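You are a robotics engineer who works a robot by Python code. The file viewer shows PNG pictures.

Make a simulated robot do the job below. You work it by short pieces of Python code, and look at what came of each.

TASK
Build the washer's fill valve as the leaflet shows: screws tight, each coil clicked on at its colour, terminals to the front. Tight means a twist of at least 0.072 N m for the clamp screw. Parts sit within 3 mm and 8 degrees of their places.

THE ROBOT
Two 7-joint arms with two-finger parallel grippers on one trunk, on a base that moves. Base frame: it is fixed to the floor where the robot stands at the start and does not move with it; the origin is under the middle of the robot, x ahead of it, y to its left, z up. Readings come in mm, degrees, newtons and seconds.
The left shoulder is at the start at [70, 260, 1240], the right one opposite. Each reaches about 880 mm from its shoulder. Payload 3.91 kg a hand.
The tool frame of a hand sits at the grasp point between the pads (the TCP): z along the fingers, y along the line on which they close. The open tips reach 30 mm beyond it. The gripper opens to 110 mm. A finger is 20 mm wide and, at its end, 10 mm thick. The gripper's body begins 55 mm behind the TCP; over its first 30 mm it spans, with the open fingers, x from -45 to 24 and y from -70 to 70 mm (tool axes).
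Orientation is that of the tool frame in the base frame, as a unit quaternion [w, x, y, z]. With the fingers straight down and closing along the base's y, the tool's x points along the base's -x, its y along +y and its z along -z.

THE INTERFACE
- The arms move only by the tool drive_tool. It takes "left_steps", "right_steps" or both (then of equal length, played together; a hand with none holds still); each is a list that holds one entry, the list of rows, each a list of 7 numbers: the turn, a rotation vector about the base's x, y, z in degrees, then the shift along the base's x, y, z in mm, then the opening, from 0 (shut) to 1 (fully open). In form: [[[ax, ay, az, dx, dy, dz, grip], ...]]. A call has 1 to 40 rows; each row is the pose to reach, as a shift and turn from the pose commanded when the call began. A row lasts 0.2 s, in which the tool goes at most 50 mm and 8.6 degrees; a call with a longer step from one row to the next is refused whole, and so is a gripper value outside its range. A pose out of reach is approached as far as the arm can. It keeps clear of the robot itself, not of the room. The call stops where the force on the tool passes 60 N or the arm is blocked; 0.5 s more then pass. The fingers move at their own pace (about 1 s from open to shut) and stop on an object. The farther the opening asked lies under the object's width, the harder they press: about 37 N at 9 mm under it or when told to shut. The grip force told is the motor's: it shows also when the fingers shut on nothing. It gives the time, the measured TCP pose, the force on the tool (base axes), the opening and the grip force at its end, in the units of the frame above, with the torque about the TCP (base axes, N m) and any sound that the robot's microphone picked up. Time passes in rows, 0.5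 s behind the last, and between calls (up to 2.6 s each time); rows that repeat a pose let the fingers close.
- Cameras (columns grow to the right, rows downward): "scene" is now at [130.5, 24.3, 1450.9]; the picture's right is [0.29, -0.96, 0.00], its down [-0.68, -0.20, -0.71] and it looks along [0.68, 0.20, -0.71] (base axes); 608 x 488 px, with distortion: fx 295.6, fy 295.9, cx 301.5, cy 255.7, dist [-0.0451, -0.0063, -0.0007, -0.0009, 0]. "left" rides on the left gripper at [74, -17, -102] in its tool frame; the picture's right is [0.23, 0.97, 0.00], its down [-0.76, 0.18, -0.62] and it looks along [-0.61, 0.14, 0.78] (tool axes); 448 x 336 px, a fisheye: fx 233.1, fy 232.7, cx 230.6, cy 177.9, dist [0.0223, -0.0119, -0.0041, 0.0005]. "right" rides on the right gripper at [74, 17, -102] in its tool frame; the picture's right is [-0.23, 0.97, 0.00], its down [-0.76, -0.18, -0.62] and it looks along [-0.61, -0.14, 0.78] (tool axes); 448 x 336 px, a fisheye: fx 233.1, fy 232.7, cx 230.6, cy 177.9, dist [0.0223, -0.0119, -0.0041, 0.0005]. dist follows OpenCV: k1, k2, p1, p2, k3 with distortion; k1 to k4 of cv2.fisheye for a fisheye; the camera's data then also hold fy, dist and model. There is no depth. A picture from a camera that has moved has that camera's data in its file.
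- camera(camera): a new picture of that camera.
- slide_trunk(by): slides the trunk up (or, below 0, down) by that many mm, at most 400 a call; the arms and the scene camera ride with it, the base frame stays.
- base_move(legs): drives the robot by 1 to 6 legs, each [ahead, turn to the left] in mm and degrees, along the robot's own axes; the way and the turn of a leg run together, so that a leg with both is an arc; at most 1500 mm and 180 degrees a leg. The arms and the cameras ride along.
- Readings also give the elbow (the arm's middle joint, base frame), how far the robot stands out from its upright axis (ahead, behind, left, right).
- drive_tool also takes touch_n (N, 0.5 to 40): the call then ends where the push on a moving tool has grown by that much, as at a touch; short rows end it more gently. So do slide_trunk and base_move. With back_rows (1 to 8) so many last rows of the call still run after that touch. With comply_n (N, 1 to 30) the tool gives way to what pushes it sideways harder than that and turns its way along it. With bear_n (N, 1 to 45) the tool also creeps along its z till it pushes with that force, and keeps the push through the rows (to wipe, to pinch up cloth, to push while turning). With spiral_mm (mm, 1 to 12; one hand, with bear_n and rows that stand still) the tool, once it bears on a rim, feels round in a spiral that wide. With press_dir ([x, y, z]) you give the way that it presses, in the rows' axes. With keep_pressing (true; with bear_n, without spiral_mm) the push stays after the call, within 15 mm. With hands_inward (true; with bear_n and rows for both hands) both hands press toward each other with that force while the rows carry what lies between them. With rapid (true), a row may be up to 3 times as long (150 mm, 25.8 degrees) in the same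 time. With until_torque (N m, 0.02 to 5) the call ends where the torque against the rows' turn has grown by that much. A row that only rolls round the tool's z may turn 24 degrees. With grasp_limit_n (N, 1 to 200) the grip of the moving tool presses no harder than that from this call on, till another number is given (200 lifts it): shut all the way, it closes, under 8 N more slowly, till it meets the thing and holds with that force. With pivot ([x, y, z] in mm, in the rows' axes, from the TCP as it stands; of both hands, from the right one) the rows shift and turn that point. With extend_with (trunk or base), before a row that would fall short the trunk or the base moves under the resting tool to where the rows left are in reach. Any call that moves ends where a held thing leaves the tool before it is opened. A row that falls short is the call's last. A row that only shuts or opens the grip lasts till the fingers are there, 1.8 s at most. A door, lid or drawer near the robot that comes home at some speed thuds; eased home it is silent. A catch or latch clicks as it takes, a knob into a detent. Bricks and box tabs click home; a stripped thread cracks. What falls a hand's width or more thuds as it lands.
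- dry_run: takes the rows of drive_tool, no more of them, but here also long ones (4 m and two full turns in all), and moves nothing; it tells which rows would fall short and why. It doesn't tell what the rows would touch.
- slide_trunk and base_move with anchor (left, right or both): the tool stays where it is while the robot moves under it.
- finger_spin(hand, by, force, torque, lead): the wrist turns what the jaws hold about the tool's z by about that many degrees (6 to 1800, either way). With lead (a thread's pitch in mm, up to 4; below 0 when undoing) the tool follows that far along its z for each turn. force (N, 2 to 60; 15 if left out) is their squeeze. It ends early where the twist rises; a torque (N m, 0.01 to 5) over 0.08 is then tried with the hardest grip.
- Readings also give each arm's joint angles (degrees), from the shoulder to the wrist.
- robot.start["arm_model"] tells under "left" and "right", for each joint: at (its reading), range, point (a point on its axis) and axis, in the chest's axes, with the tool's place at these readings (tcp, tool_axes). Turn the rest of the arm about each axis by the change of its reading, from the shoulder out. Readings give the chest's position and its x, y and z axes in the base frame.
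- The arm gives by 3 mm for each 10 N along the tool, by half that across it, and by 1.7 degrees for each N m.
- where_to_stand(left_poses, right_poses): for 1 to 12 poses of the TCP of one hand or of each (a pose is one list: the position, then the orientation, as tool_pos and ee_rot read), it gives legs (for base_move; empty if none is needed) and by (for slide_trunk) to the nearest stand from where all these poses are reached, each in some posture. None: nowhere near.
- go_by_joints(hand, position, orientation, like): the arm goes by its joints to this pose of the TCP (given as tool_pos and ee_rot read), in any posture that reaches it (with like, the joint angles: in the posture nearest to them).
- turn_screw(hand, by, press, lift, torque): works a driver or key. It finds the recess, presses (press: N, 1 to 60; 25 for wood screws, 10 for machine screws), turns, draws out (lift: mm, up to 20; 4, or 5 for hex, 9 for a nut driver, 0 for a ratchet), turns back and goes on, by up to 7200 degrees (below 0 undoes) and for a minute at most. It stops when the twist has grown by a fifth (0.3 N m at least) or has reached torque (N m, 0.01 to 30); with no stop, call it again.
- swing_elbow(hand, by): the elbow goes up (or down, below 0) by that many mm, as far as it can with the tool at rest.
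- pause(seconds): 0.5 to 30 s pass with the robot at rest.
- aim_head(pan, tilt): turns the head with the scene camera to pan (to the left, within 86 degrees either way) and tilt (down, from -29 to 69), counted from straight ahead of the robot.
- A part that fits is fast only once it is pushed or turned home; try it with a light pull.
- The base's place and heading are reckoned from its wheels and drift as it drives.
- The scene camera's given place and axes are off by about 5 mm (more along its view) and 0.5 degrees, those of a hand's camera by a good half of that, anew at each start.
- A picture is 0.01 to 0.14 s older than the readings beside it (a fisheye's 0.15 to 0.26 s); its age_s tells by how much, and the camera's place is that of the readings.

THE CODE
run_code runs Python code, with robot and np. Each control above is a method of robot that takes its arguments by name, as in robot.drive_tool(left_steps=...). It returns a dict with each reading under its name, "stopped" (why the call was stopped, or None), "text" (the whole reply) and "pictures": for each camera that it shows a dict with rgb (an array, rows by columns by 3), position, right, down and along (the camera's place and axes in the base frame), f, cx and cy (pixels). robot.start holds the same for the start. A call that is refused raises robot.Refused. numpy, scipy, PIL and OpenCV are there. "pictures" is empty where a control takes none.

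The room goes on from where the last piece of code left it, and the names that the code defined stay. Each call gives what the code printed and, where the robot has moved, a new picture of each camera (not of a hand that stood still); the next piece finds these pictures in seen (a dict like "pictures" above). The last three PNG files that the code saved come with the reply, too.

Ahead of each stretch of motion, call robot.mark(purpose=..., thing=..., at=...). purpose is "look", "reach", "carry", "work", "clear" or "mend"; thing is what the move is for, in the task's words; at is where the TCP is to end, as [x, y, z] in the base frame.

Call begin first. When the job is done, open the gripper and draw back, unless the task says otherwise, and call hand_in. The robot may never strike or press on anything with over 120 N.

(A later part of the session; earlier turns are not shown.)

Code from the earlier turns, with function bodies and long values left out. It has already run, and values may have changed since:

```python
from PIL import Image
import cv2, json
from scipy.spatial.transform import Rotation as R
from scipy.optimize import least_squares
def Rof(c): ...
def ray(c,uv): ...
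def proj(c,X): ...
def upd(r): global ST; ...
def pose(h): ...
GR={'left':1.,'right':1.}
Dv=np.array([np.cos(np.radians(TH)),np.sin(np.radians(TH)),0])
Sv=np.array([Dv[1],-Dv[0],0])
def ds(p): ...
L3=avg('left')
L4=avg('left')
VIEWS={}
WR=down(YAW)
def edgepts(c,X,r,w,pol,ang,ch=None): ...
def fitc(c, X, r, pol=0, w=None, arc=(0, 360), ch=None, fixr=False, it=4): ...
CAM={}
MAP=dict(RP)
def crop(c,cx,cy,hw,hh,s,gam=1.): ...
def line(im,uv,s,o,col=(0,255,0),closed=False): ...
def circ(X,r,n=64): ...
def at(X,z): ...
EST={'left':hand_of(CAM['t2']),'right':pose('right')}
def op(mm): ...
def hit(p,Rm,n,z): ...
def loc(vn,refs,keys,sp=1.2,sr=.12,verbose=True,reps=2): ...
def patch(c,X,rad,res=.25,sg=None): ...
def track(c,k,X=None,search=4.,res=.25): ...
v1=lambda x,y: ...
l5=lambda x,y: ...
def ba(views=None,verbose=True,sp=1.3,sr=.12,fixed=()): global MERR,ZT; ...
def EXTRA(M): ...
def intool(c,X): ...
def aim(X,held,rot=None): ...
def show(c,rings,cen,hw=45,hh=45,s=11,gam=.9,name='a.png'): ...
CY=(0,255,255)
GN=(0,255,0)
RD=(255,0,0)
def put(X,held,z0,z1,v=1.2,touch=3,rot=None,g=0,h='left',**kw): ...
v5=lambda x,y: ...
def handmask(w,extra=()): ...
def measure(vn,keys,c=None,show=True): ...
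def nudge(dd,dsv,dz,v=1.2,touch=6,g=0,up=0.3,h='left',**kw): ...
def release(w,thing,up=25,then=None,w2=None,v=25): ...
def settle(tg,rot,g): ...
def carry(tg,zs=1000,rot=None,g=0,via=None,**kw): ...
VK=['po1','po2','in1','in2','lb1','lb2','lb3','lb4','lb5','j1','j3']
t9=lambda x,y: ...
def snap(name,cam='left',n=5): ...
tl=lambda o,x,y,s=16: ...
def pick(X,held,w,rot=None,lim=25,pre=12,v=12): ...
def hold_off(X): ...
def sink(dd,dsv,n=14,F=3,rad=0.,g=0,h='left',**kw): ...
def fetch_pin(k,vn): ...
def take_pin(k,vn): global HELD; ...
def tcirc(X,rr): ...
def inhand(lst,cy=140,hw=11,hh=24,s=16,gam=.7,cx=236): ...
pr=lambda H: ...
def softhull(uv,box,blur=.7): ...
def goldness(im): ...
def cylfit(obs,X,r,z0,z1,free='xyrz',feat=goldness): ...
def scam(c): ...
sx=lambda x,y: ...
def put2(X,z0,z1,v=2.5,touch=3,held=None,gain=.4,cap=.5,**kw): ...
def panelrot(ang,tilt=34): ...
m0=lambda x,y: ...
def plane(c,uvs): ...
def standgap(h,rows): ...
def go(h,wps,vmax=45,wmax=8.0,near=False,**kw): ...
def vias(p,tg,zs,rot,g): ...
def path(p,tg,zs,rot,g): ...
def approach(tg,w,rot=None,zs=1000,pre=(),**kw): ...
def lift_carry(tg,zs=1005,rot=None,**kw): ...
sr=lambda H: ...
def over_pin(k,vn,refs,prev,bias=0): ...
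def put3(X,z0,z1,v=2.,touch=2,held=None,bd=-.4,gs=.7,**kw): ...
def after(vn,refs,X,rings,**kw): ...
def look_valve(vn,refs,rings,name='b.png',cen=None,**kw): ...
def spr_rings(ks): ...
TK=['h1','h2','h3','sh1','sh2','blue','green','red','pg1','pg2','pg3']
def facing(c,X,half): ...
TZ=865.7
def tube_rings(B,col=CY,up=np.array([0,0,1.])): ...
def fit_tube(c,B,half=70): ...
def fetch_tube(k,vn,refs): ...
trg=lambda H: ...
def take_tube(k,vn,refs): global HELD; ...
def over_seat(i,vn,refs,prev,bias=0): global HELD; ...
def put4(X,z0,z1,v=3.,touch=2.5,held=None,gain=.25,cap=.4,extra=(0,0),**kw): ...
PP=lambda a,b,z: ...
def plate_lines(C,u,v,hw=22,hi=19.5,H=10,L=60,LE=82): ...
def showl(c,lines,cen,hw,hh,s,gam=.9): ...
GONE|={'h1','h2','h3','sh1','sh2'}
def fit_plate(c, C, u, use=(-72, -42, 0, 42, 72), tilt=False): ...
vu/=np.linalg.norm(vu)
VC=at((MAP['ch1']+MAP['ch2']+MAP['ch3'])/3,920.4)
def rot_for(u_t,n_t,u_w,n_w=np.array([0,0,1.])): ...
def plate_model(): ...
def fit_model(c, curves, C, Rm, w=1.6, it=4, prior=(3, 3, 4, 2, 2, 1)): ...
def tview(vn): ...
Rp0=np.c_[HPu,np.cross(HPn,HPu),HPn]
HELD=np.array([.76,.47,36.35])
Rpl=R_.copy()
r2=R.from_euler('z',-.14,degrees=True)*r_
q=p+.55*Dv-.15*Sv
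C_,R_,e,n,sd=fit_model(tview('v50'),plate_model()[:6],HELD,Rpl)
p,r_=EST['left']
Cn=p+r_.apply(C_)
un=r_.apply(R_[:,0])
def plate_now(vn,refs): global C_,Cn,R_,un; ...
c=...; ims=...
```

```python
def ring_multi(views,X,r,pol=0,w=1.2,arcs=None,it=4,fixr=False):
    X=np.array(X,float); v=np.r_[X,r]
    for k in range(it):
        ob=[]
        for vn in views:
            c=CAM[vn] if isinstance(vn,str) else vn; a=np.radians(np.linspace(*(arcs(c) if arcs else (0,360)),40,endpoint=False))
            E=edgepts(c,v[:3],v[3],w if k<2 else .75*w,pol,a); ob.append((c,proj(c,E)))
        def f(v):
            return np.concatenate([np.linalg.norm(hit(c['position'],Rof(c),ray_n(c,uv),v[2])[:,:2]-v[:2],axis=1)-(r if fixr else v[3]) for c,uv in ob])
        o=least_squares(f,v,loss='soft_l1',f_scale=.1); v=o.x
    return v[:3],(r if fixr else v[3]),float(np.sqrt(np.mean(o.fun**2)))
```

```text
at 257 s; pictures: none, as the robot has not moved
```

```python
def ring_multi(views,X,r,pol=0,w=1.2,arcs=None,it=4,fixr=False):
    X=np.array(X,float); v=np.r_[X,r]
    for k in range(it):
        ob=[]
        for vn in views:
            c=CAM[vn] if isinstance(vn,str) else vn; a=np.radians(np.linspace(*(arcs(c) if arcs else (0,360)),40,endpoint=False))
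            E=edgepts(c,v[:3],v[3],w if k<2 else .75*w,pol,a); d=E-c['position']; ob.append((c['position'],d/d[:,2:]))
        def f(v):
            return np.concatenate([np.linalg.norm((p+d*(v[2]-p[2]))[:,:2]-v[:2],axis=1)-(r if fixr else v[3]) for p,d in ob])
        o=least_squares(f,v,loss='soft_l1',f_scale=.1); v=o.x
    return v[:3],(r if fixr else v[3]),float(np.sqrt(np.mean(o.fun**2)))
ims=[]
for k,vs,uvs in(('scr1',['t3','t4','t5','t7','t27'],None),('scr2',['t29','t28','t11','t10'],None)):
    # initial: bright blob centres
    cs=[];uv=[]
    for vn in vs:
        c=CAM[vn]; u=proj(c,MAP[k]); x0,y0=int(u[0])-14,int(u[1])-14; im=c['rgbf'][y0:y0+29,x0:x0+29]
        m=((im[...,2]>im[...,0]-12)&(im[...,2]>170)).astype(np.uint8); hull=cv2.convexHull(np.argwhere(m)[:,::-1].astype(np.int32)); M=cv2.moments(hull)
        cs.append(c); uv.append([x0+M['m10']/M['m00'],y0+M['m01']/M['m00']])
    A=np.zeros((3,3));b=np.zeros(3)
    for c,u in zip(cs,uv):
        d=ray(c,u); Q=np.eye(3)-np.outer(d,d); A+=Q; b+=Q@c['position']
    H=np.linalg.solve(A,b); print(k,'blob',ds(H))
    H,rh,e=ring_multi(vs,H,4.2,-1,w=1.); print('head',ds(H),rh,e)
    T,rt,e=ring_multi(vs,H-[0,0,3.5],8,1,w=1.3,arcs=lambda c:facing(c,H,60)) if 0 else ring_multi(vs,H-[0,0,3.5],8,0,w=1.3); print('holder',ds(T),rt,e)
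    MAP[k]=H; MAP[k+'h']=T
    ims.append(np.hstack([show(CAM[vn],[(H,rh,CY),(at(H,T[2]),rh,RD),(T,rt,GN),(at(T,TZ),rt,GN)],T,hw=20,hh=22,s=9,gam=.8,name=None) for vn in vs[:4]]))
Image.fromarray(np.vstack(ims)).save('a.png')
```

```text
scr1 blob [ 618.46 -180.58  883.05]
head [ 618.49 -180.56  883.55] 4.13316282200856 0.20912213118044587
holder [ 618.39 -180.42  879.82] 8.0481304997093 0.3281490699803014
scr2 blob [ 640.21 -124.72  882.95]
head [ 640.41 -124.86  883.89] 3.953344981124472 0.2078516869868033
holder [ 640.59 -125.02  879.42] 7.329699356499269 0.3284696386050792
at 257 s; pictures: a.png
```

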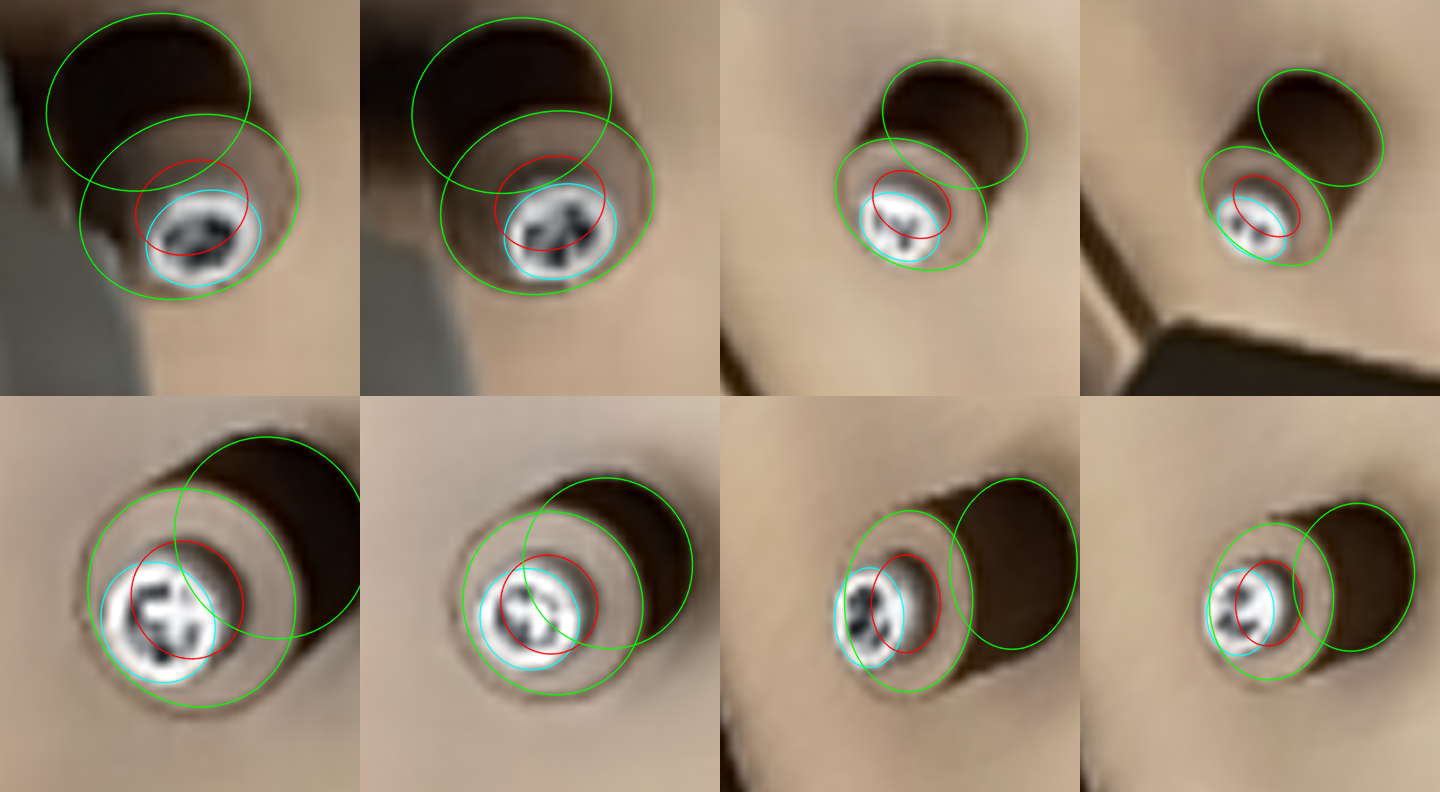

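```python
print([(k,VIEWS[k]['cam']) for k in VIEWS if not (k[0] in 'tv' and k[1:].isdigit())])
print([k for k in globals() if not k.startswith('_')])
```

```text
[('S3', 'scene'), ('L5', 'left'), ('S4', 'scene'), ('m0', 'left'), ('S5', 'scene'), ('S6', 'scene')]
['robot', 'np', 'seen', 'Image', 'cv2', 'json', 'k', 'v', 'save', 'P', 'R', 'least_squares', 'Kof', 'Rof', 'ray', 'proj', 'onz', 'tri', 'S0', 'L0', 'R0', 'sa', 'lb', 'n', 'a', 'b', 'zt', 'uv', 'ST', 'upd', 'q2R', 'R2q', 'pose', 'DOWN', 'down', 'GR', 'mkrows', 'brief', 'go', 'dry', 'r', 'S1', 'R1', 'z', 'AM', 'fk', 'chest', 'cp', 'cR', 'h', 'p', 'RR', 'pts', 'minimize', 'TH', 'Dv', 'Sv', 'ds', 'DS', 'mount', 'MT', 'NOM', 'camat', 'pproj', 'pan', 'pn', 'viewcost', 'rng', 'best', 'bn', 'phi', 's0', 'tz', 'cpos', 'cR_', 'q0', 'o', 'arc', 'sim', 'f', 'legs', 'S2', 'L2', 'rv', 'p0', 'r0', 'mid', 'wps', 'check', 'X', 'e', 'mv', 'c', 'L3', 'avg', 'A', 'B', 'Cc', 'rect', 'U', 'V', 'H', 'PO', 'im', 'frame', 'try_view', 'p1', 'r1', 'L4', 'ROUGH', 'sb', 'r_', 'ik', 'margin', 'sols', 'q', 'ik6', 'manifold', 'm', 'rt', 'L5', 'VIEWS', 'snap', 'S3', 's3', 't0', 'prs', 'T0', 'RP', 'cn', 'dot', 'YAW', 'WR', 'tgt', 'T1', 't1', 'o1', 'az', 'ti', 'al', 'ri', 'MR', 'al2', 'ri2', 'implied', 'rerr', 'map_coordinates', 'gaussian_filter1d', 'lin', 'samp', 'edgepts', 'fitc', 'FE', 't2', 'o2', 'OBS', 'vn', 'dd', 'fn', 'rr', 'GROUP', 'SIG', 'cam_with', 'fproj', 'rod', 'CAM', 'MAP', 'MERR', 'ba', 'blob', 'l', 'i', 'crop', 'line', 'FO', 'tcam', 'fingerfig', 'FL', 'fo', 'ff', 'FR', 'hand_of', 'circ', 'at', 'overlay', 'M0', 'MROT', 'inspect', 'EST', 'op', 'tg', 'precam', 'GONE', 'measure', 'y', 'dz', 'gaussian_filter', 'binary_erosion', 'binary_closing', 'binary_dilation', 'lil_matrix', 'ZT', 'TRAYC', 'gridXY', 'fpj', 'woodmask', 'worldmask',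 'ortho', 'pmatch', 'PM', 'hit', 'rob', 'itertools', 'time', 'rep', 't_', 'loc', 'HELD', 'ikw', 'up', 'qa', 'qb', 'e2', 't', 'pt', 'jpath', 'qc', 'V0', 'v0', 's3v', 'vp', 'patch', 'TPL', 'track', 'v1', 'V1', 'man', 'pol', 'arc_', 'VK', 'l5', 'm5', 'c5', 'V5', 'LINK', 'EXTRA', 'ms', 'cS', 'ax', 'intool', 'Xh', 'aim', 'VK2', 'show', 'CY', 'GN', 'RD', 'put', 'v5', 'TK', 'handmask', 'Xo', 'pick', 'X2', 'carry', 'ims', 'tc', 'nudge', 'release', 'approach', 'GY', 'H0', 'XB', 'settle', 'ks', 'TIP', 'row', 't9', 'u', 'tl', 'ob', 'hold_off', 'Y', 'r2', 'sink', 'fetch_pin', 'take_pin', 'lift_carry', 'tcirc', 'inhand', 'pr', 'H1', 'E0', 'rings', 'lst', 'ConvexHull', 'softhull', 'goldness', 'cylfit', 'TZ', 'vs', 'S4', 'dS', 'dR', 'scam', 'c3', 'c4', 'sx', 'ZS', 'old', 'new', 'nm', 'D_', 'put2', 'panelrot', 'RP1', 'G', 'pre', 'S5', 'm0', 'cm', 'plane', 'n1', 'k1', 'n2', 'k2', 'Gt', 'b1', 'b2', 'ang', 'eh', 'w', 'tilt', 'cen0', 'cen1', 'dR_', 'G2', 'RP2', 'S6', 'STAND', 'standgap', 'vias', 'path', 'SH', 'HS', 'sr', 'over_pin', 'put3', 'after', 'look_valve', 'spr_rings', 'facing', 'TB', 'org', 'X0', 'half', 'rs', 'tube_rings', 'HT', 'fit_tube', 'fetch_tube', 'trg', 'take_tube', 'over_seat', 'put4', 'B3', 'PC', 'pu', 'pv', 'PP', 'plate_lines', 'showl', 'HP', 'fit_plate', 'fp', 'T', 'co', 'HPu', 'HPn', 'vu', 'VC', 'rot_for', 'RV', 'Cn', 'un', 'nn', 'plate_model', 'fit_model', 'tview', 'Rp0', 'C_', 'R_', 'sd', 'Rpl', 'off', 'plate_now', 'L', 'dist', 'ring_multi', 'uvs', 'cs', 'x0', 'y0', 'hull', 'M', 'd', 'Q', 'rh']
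at 257 s; pictures: none, as the robot has not moved
```

```python
im=VIEWS['L5']['rgb']; Image.fromarray(cv2.resize(im,None,fx=3.5,fy=3.5,interpolation=cv2.INTER_CUBIC)).save('a.png')
c=tview('t28'); im,o=crop(c,230,165,95,60,8,.6)
for sg in(-1,1):
    y0=.55+sg*30
    for x in(10,-10):
        line(im,proj(c,np.array([[x,y0,z] for z in np.linspace(-10,33,10)])),8,o,CY)
    for z in(33,30,20,10,0): line(im,proj(c,np.array([[10,y0+sg*t,z] for t in np.linspace(0,10,5)])),8,o,GN); line(im,proj(c,np.array([[t,y0,z] for t in np.linspace(-10,10,5)])),8,o,RD)
Image.fromarray(im).save('b.png')
```

```text
at 257 s; pictures: a.png, b.png
```

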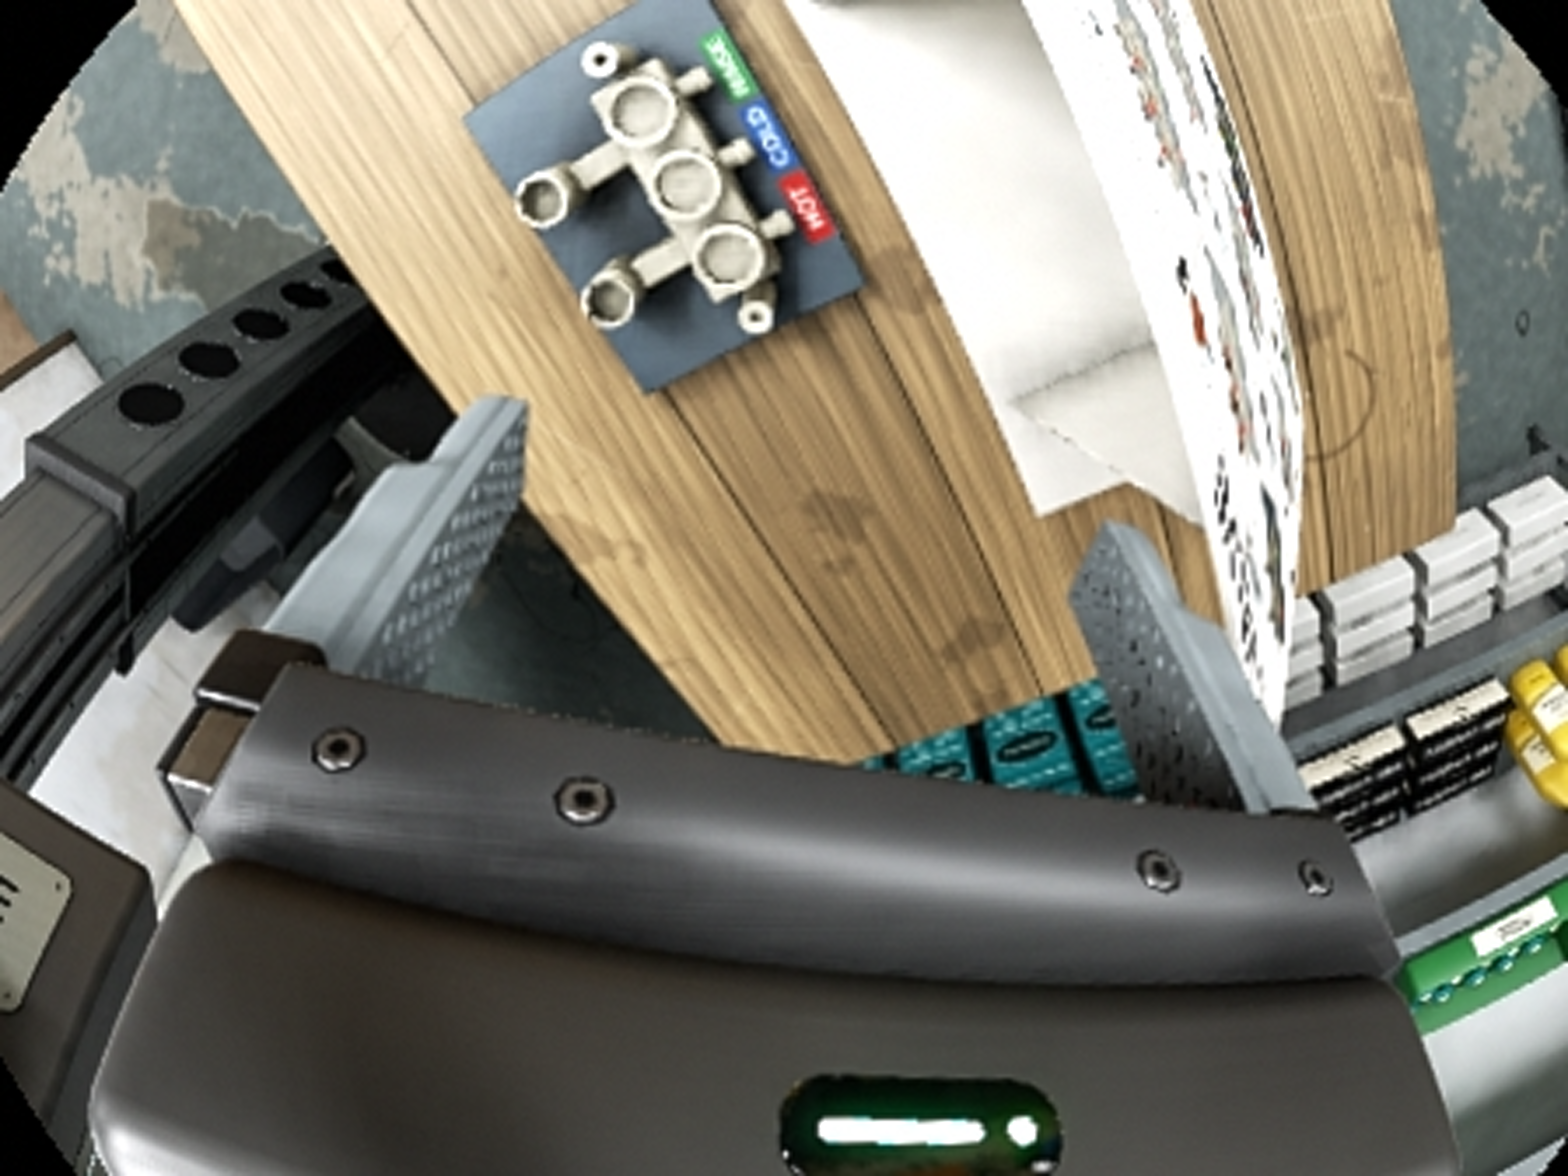

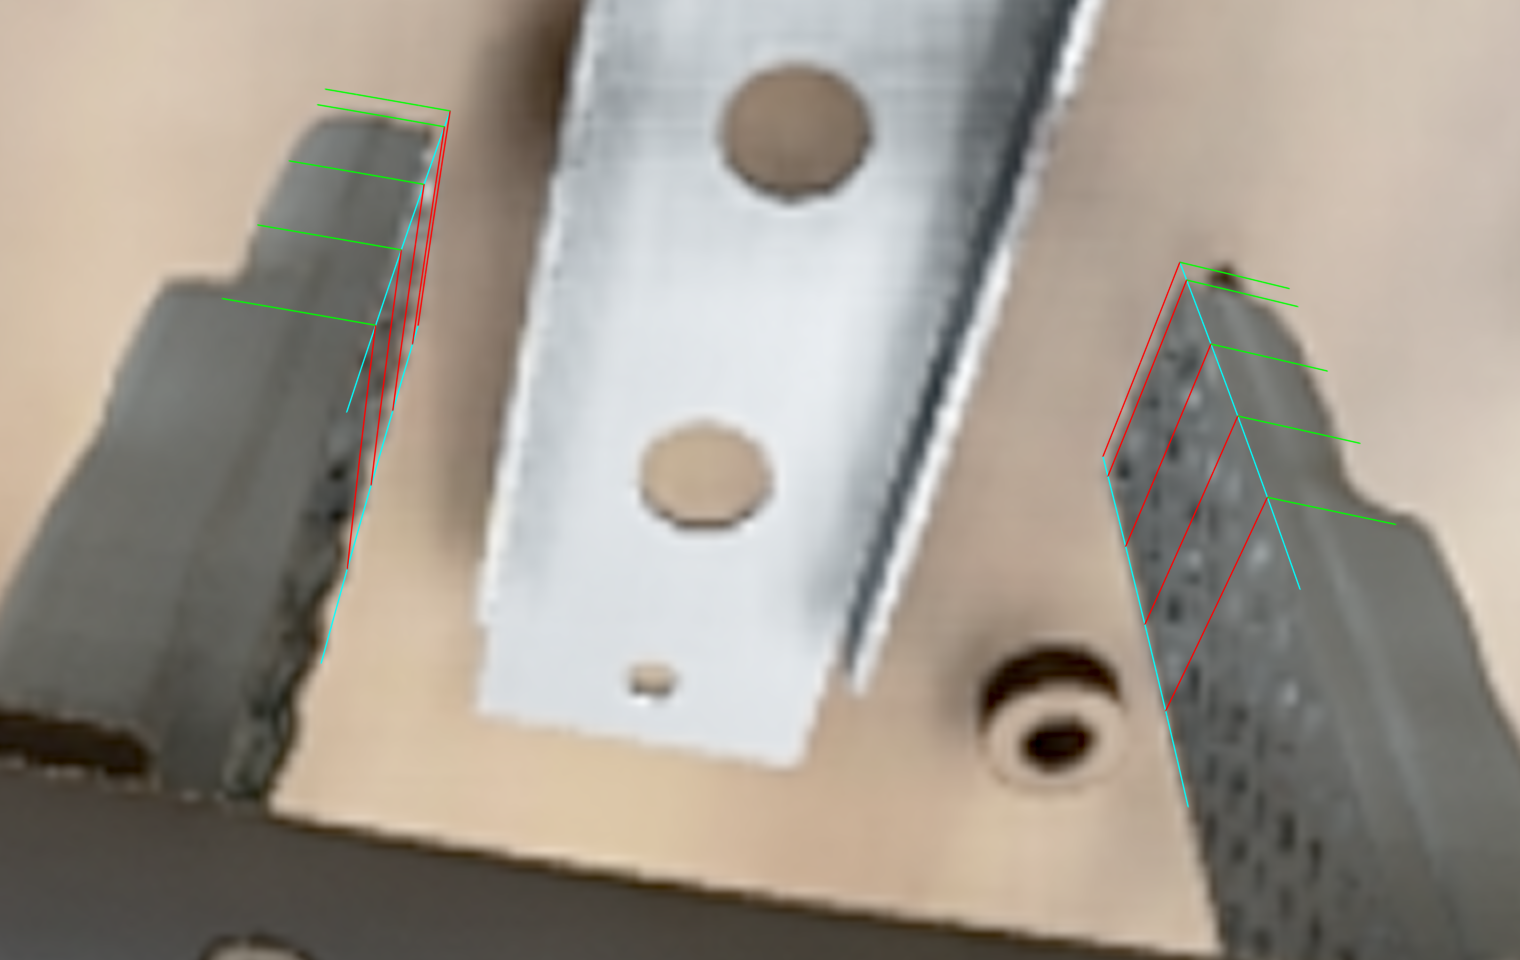

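```python
for nm_ in('L3','L4'):
    x=globals()[nm_]; print(nm_,type(x),list(x.keys()) if isinstance(x,dict) else '')
Image.fromarray(cv2.resize(L4['rgb'],None,fx=3.5,fy=3.5,interpolation=cv2.INTER_CUBIC)).save('a.png')
Image.fromarray(cv2.resize(L3['rgb'],None,fx=3.5,fy=3.5,interpolation=cv2.INTER_CUBIC)).save('b.png')
```

```text
L3 <class 'dict'> ['position', 'right', 'down', 'along', 'f', 'cx', 'cy', 'fy', 'dist', 'model', 'age_s', 'rgb', 'lin']
L4 <class 'dict'> ['position', 'right', 'down', 'along', 'f', 'cx', 'cy', 'fy', 'dist', 'model', 'age_s', 'rgb', 'lin']
at 257 s; pictures: a.png, b.png
```

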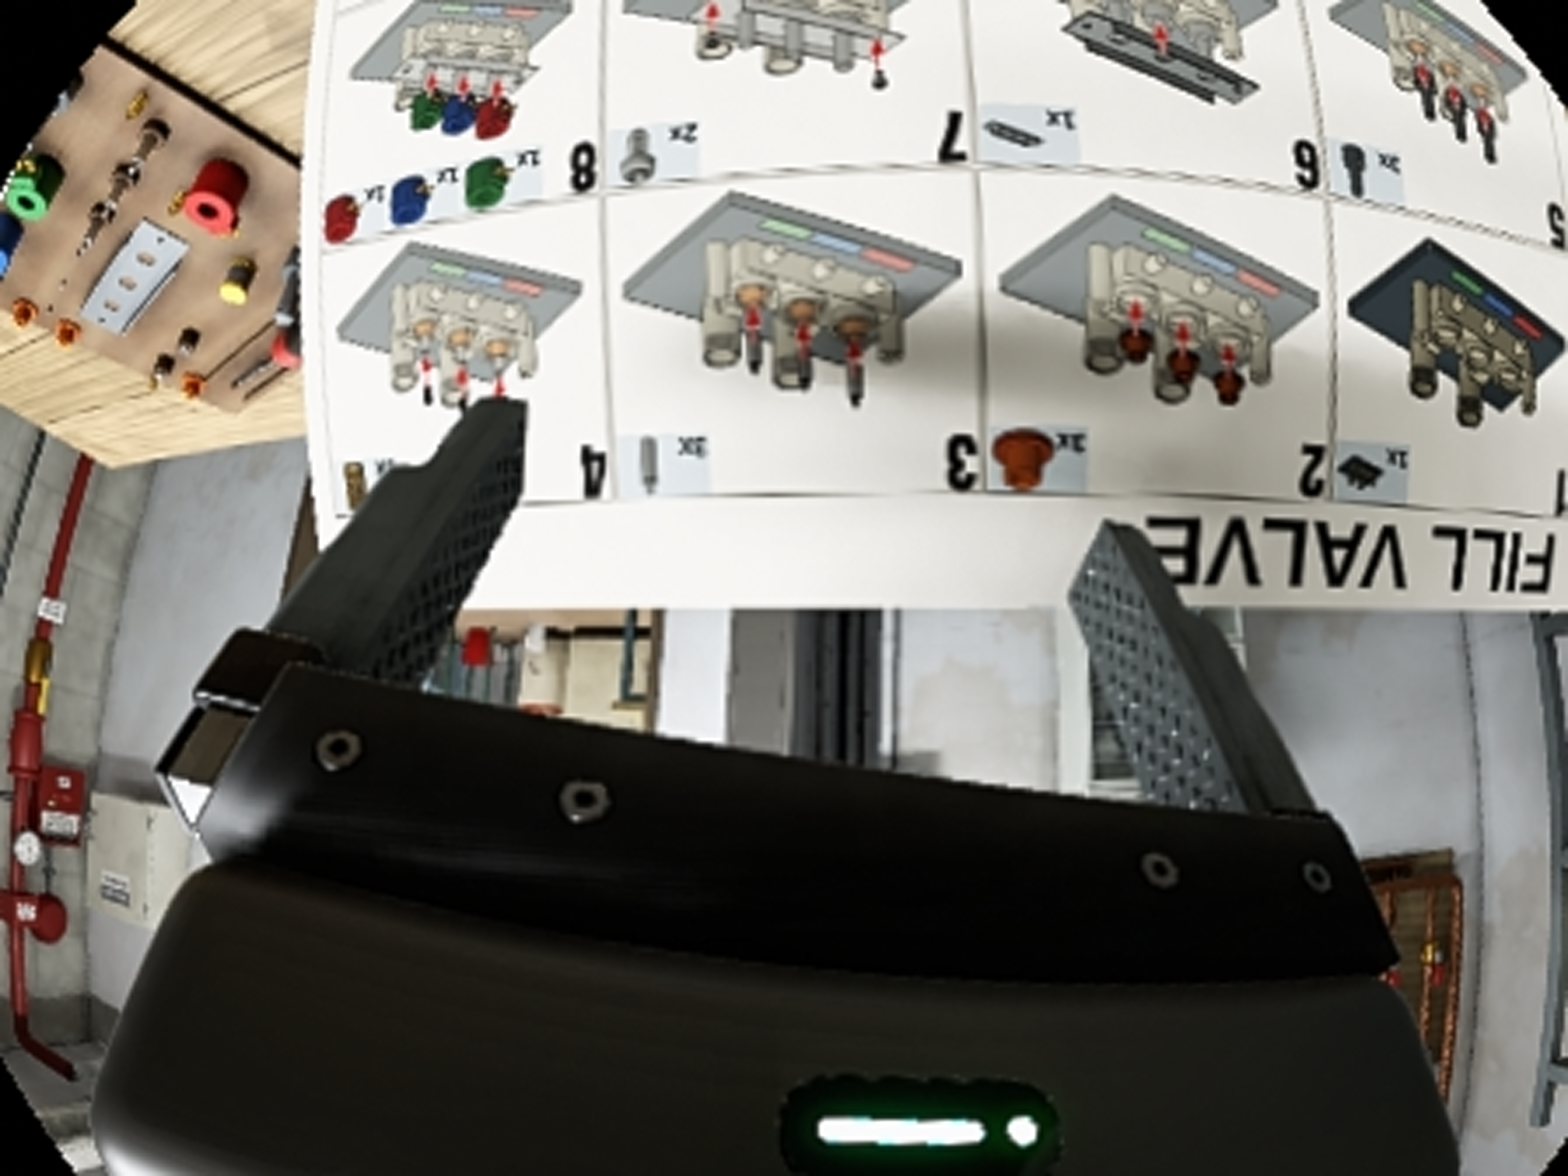

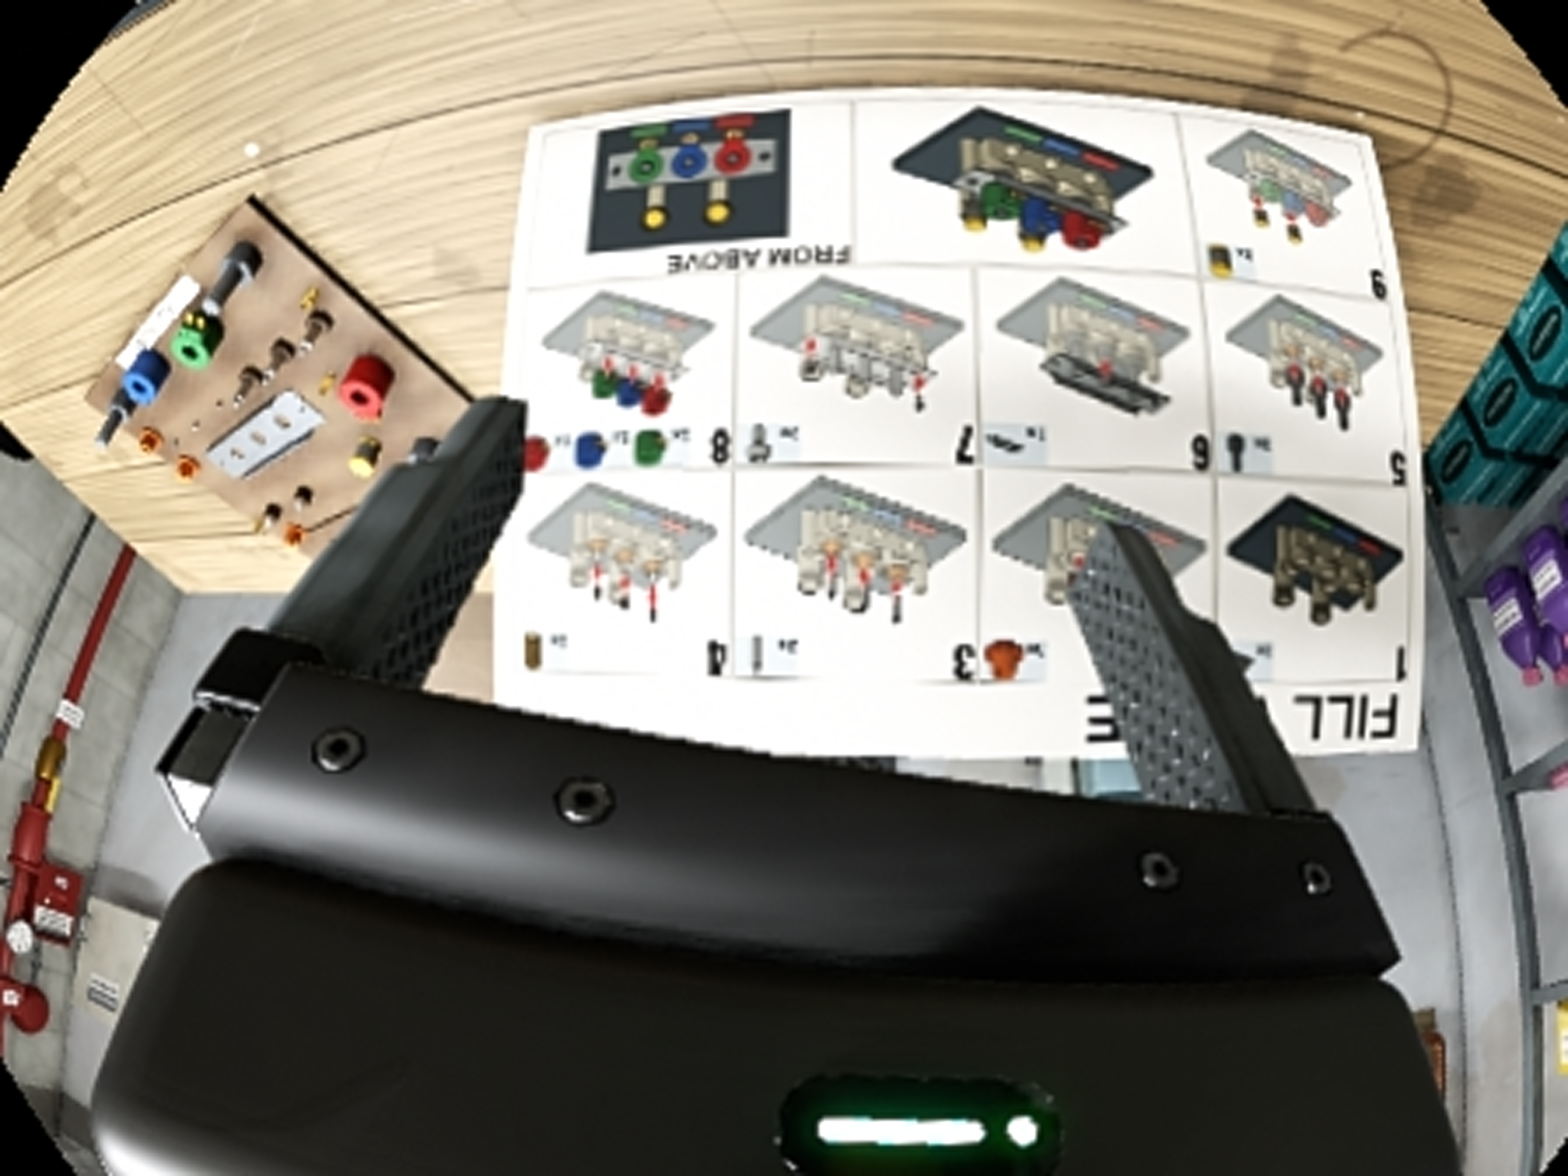

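```python
release(54,'clamp plate',up=48,v=20)
E0=EST['left']; snap('v52'); c=loc('v52',['v10','v18','v11','v41','v46'],[k for k in VK if k[:2]!='po']); EST['left']=E0
Rw=np.c_[vu,np.cross([0,0,1.],vu),[0,0,1.]]
def plate_world(c,C=None,Rm=None,model=None):
    m=model or plate_model()[:6]+[np.c_[72+3*np.cos(np.linspace(0,6.28,14)),3*np.sin(np.linspace(0,6.28,14)),np.zeros(14)],np.linspace([82,-18,0],[82,18,0],10)]
    C_,R_,e,n,sd=fit_model(c,m,VC if C is None else C,Rw if Rm is None else Rm,prior=(1,1,.7,.2,.2,.7))
    print('plate',ds(C_-VC),ds(R_[:,0]-vu)*57.3,'holes',ds(C_-72*R_[:,0]-MAP['po1']),ds(C_+72*R_[:,0]-MAP['po2']),round(e,2),n); return C_,R_
PWC,PWR=plate_world(c)
Image.fromarray(showl(c,plate_lines(PWC,PWR[:,0],PWR[:,1],hi=20),PWC-15*vu,60,100,6)).save('b.png')
S=MAP['scr1']; HSC=np.array([0,.6,29.2])   # head top in the tool frame
robot.mark(purpose='reach',thing='screw',at=list(aim(S,HSC)))
p=EST['left'][0]
approach(aim(S+[0,0,14],HSC),18,zs=1015,pre=[(at(p,1015)-30*Sv,WR,op(50))])
snap('t30'); c=loc('t30',['t2','t3','t4','t20'],[k for k in TK if k not in GONE])
H,rh,e,n=fitc(c,S,4.2,-1,w=1.); T,rt,e2,n=fitc(c,at(S,879.7),7.8,0,w=1.,arc=facing(c,S,80),fixr=True); print(ds(H-S),rh,e,ds(T-S),e2)
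show(c,[(S,4.25,CY),(at(S,879.7),4.25,RD),(at(S,879.7),7.8,GN),(at(S,TZ),7.8,GN)],S,hw=30,hh=30,s=14,gam=.8);
```

```text
left t=259.1 read [ 648.78  344.91 1003.2 ] est [ 648.79  346.78 1004.41] rot [ 0.5 -0.2 -0.1] F [ 0.1 -0.3  0.3] T [0.0, 0.0, -0.04] open 54.3 gf 0.0 stop: 
v52 dpos [-0.84  0.11 -3.25] drot [-0.06  0.07  0.09] sd [0.18 0.1  0.05] patches [35, 34, 28, 44, 40] res {'in1': [0.0, -0.1], 'lb1': [-0.1, -0.0], 'lb2': [0.0, 0.2], 'lb3': [-0.2, 0.0], 'lb4': [-0.1, 0.0], 'lb5': [-0.2, -0.1]}
   hand [ 648.94  346.06 1001.21] [ 0.48 -0.05  0.  ] est was [ 648.79  346.78 1004.41] read [ 648.78  344.91 1003.2 ]
plate [ 0.19 -0.53 -0.25] [-0.38  0.    0.  ] holes [ 0.5  -0.38  1.76] [-0.46 -0.46  1.77] 0.15 86
left t=263.5 read [ 618.32 -179.65  925.6 ] est [ 617.89 -180.56  926.75] rot [ 0.6  0.  -0.1] F [ 0.7 -0.  -0.4] T [-0.02, 0.01, -0.01] open 18.2 gf 0.0 stop: 
t30 dpos [-0.83 -1.09  0.13] drot [0.01 0.05 0.08] sd [0.1  0.13 0.04] patches [21, 18, 17, 21] res {'blue': [-0.0, -0.0], 'pg1': [0.1, 0.1], 'pg2': [0.2, 0.2], 'pg3': [0.3, 0.1]}
   hand [ 618.41 -181.2   926.27] [ 0.5  -0.03  0.12] est was [ 617.89 -180.56  926.75] read [ 618.32 -179.65  925.6 ]
[-0.29  0.32  0.  ] 4.001519589153223 0.17084743400167868 [-0.02 -0.05 -3.85] 0.21687130029455515
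at 263 s; pictures: scene, left, b.png, a.png
```

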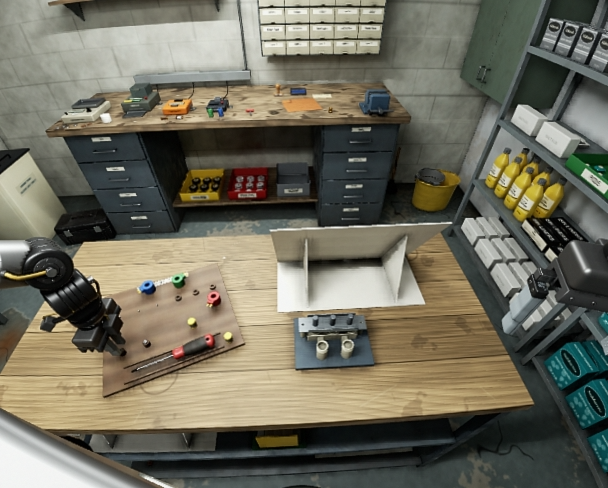

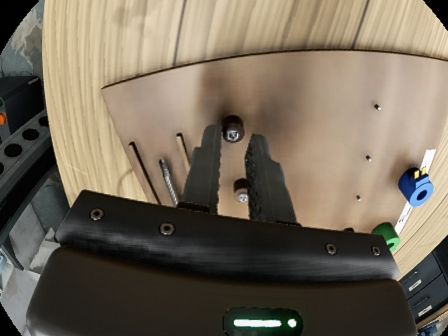

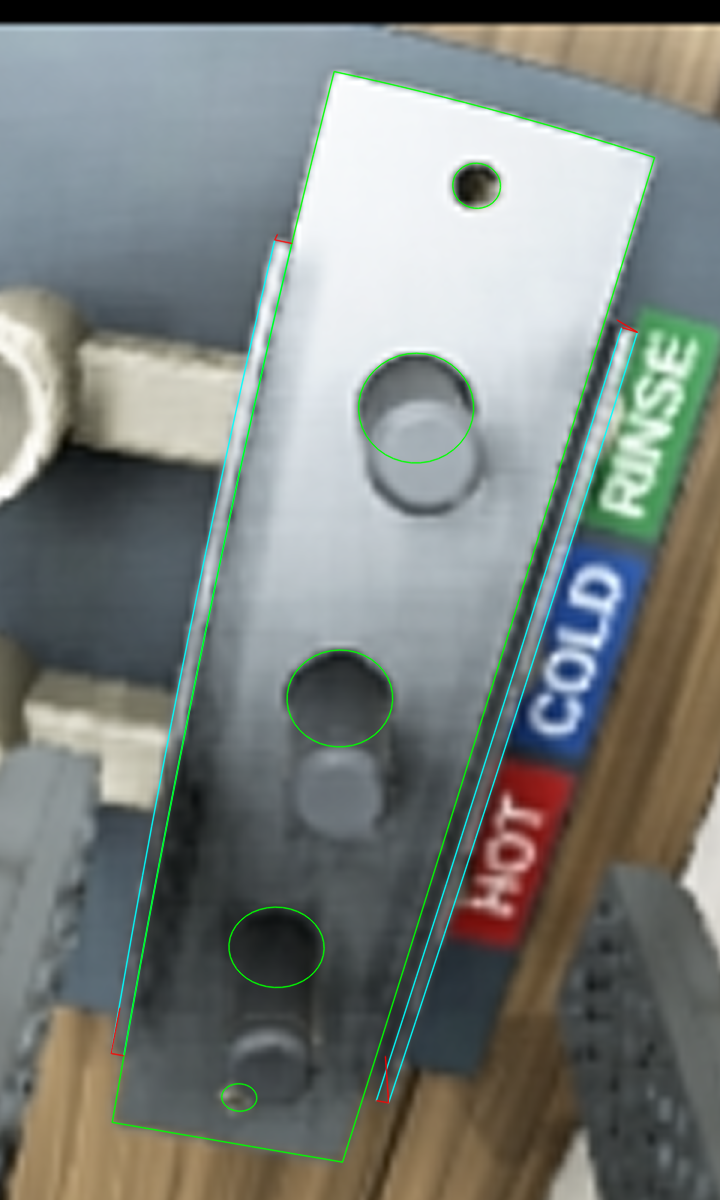

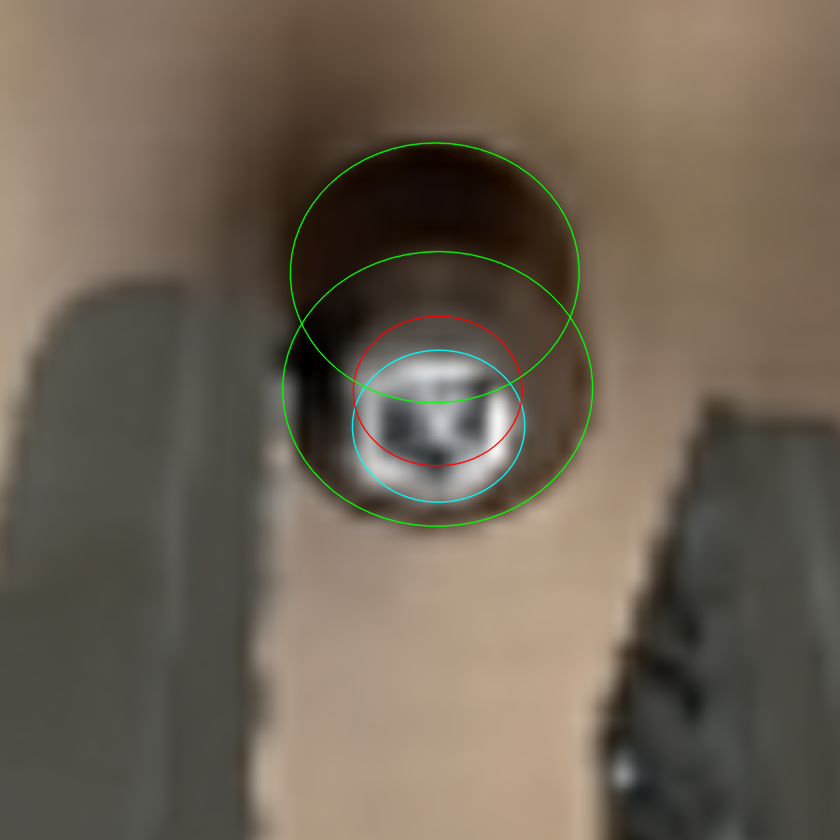

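```python
def take_screw(S,vn,refs):
    go('left',[(aim(S+[0,0,8],HSC),WR,op(12.5)),(aim(S+[0,0,3.5],HSC),WR,op(12.5))],vmax=8,ease=False,grasp_limit_n=16)
    rows=[[0,0,0,0,0,0,op(12.5)]]*4+[[0,0,0,0,0,0,0.]]
    r=upd(robot.drive_tool(left_steps=[[[float(x) for x in w] for w in rows]],bear_n=2)); GR['left']=0; EST['left']=pose('left')
    print(r['time'],r['left_opening'],r['left_grip_force'],ds(np.array(r['left_force'])),r['stopped'])
    snap(vn); c=loc(vn,refs,[k for k in TK if k not in GONE]); print('head top in tool',intool(c,S))
    show(c,[(S,4.25,CY),(at(S,879.7),4.25,RD),(at(S,879.7),7.8,GN),(at(S,TZ),7.8,GN)],S,hw=24,hh=24,s=18,gam=.7); return c
S=MAP['scr1']-.15*Dv+.2*Sv
c=take_screw(S,'t31',['t2','t3','t4','t20','t30'])
```

```text
left t=264.2 read [ 617.71 -180.02  914.5 ] est [ 617.74 -180.36  916.25] rot [-0.1 -0.1 -0.1] F [-0.1 -0.2  0.3] T [-0.02, -0.01, 0.0] open 12.2 gf 0.0 stop: 
266.0 7.8 24.2 [-0.84  0.18  3.6 ] None
t31 dpos [-0.94  0.7  -1.25] drot [-0.09 -0.03 -0.02] sd [0.1  0.11 0.03] patches [19, 15, 15, 18, 21] res {'blue': [-0.1, -0.0], 'pg1': [0.0, -0.1], 'pg2': [0.1, 0.0], 'pg3': [0.0, 0.1]}
   hand [ 618.12 -180.65  913.59] [-0.2  -0.03  0.14] est was [ 618.34 -179.96  913.4 ] read [ 618.34 -179.96  913.4 ]
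head top in tool [-0.19  0.23 30.04]
at 266 s; pictures: scene, left, a.png
```

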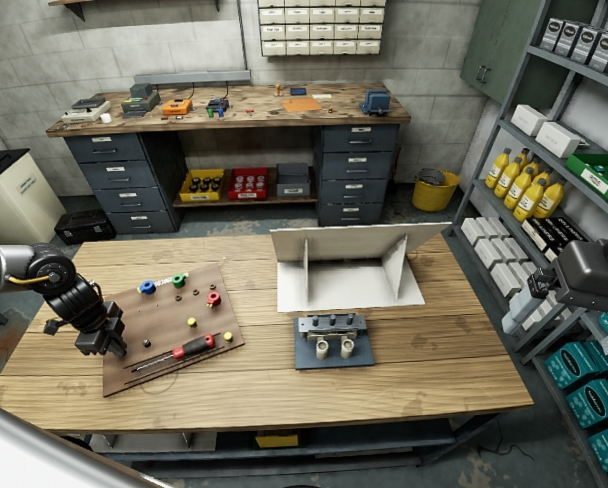

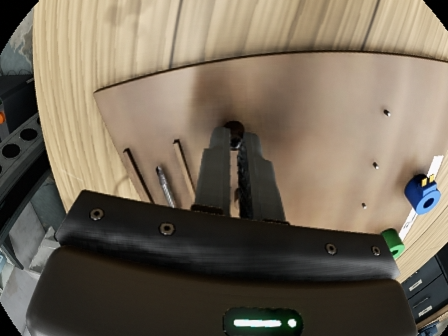

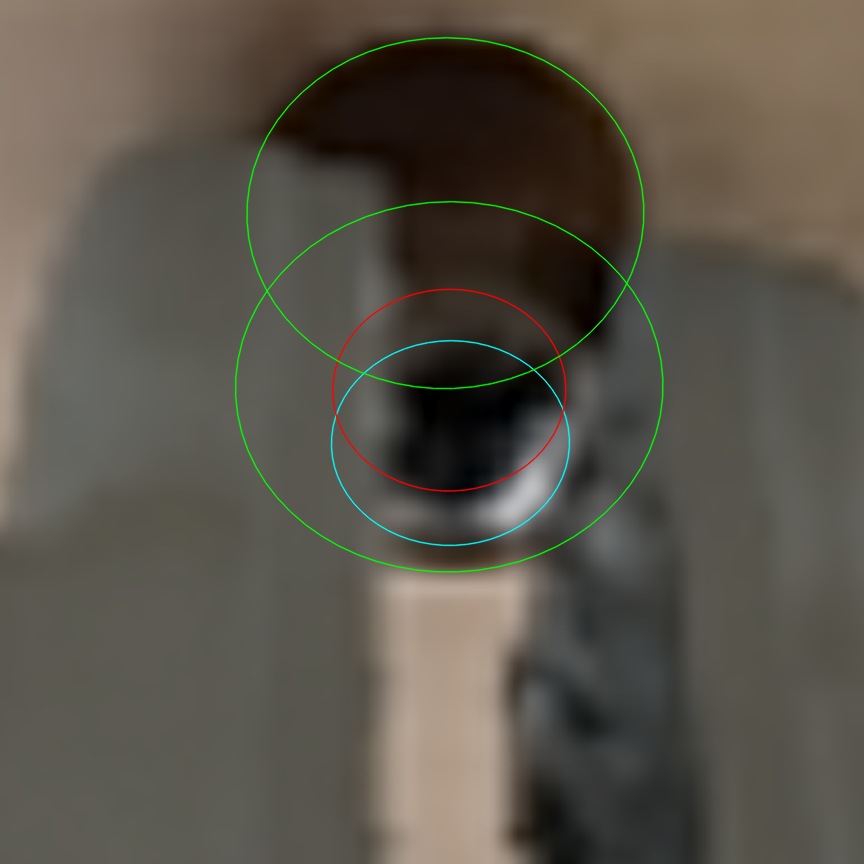

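```python
HELD=np.array([-.19,.5,30.04])
SH1=PWC-72*PWR[:,0]; SH2=PWC+72*PWR[:,0]
X1=at((SH1+MAP['po1'])/2,920.2); print(ds(SH1),ds(X1))
robot.mark(purpose='carry',thing='screw',at=list(aim(X1+[0,0,10],HELD)))
lift_carry(aim(X1+[0,0,24],HELD),zs=1000)
snap('v53'); c=loc('v53',['v0','v14','v5','v42','v43'],[k for k in VK if k[:2]!='po']); Hh=hold_off(X1)
plate_world(c,model=plate_model()[:6])
sr_=lambda H,L=10:[(H,4,CY),(H-[0,0,3.3+L],2,RD)]
show(c,sr_(Hh)+[(SH1,3,GN)],Hh-[0,0,10],hw=22,hh=28,s=18,gam=.7,name='b.png')
inhand([('t31',[]),('v53',[])],cy=138,hw=14,hh=24,s=20,gam=.6)
```

```text
[649.45 272.91 920.15] [649.2 273.1 920.2]
left t=270.3 read [647.66 273.76 972.6 ] est [648.7  272.91 974.24] rot [-0.2 -0.  -0.1] F [-0.2 -0.2 -0.4] T [-0.03, 0.02, 0.02] open 7.8 gf 23.7 stop: 
v53 dpos [-0.88  0.06  1.15] drot [ 0.08 -0.02  0.  ] sd [0.15 0.16 0.03] patches [41, 40, 42, 41, 36] res {'in1': [0.1, -0.1], 'lb1': [-0.1, -0.1], 'j1': [-0.6, 1.2]}
   hand [648.08 273.66 974.06] [-0.26 -0.04  0.15] est was [648.7  272.91 974.24] read [647.66 273.76 972.6 ]
offset [-0.63  0.88 23.82]
plate [ 0.31 -0.42 -0.45] [-0.39  0.    0.01] holes [ 0.62 -0.27  1.56] [-0.35 -0.35  1.58] 0.23 53
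at 270 s; pictures: scene, left, b.png, a.png
```

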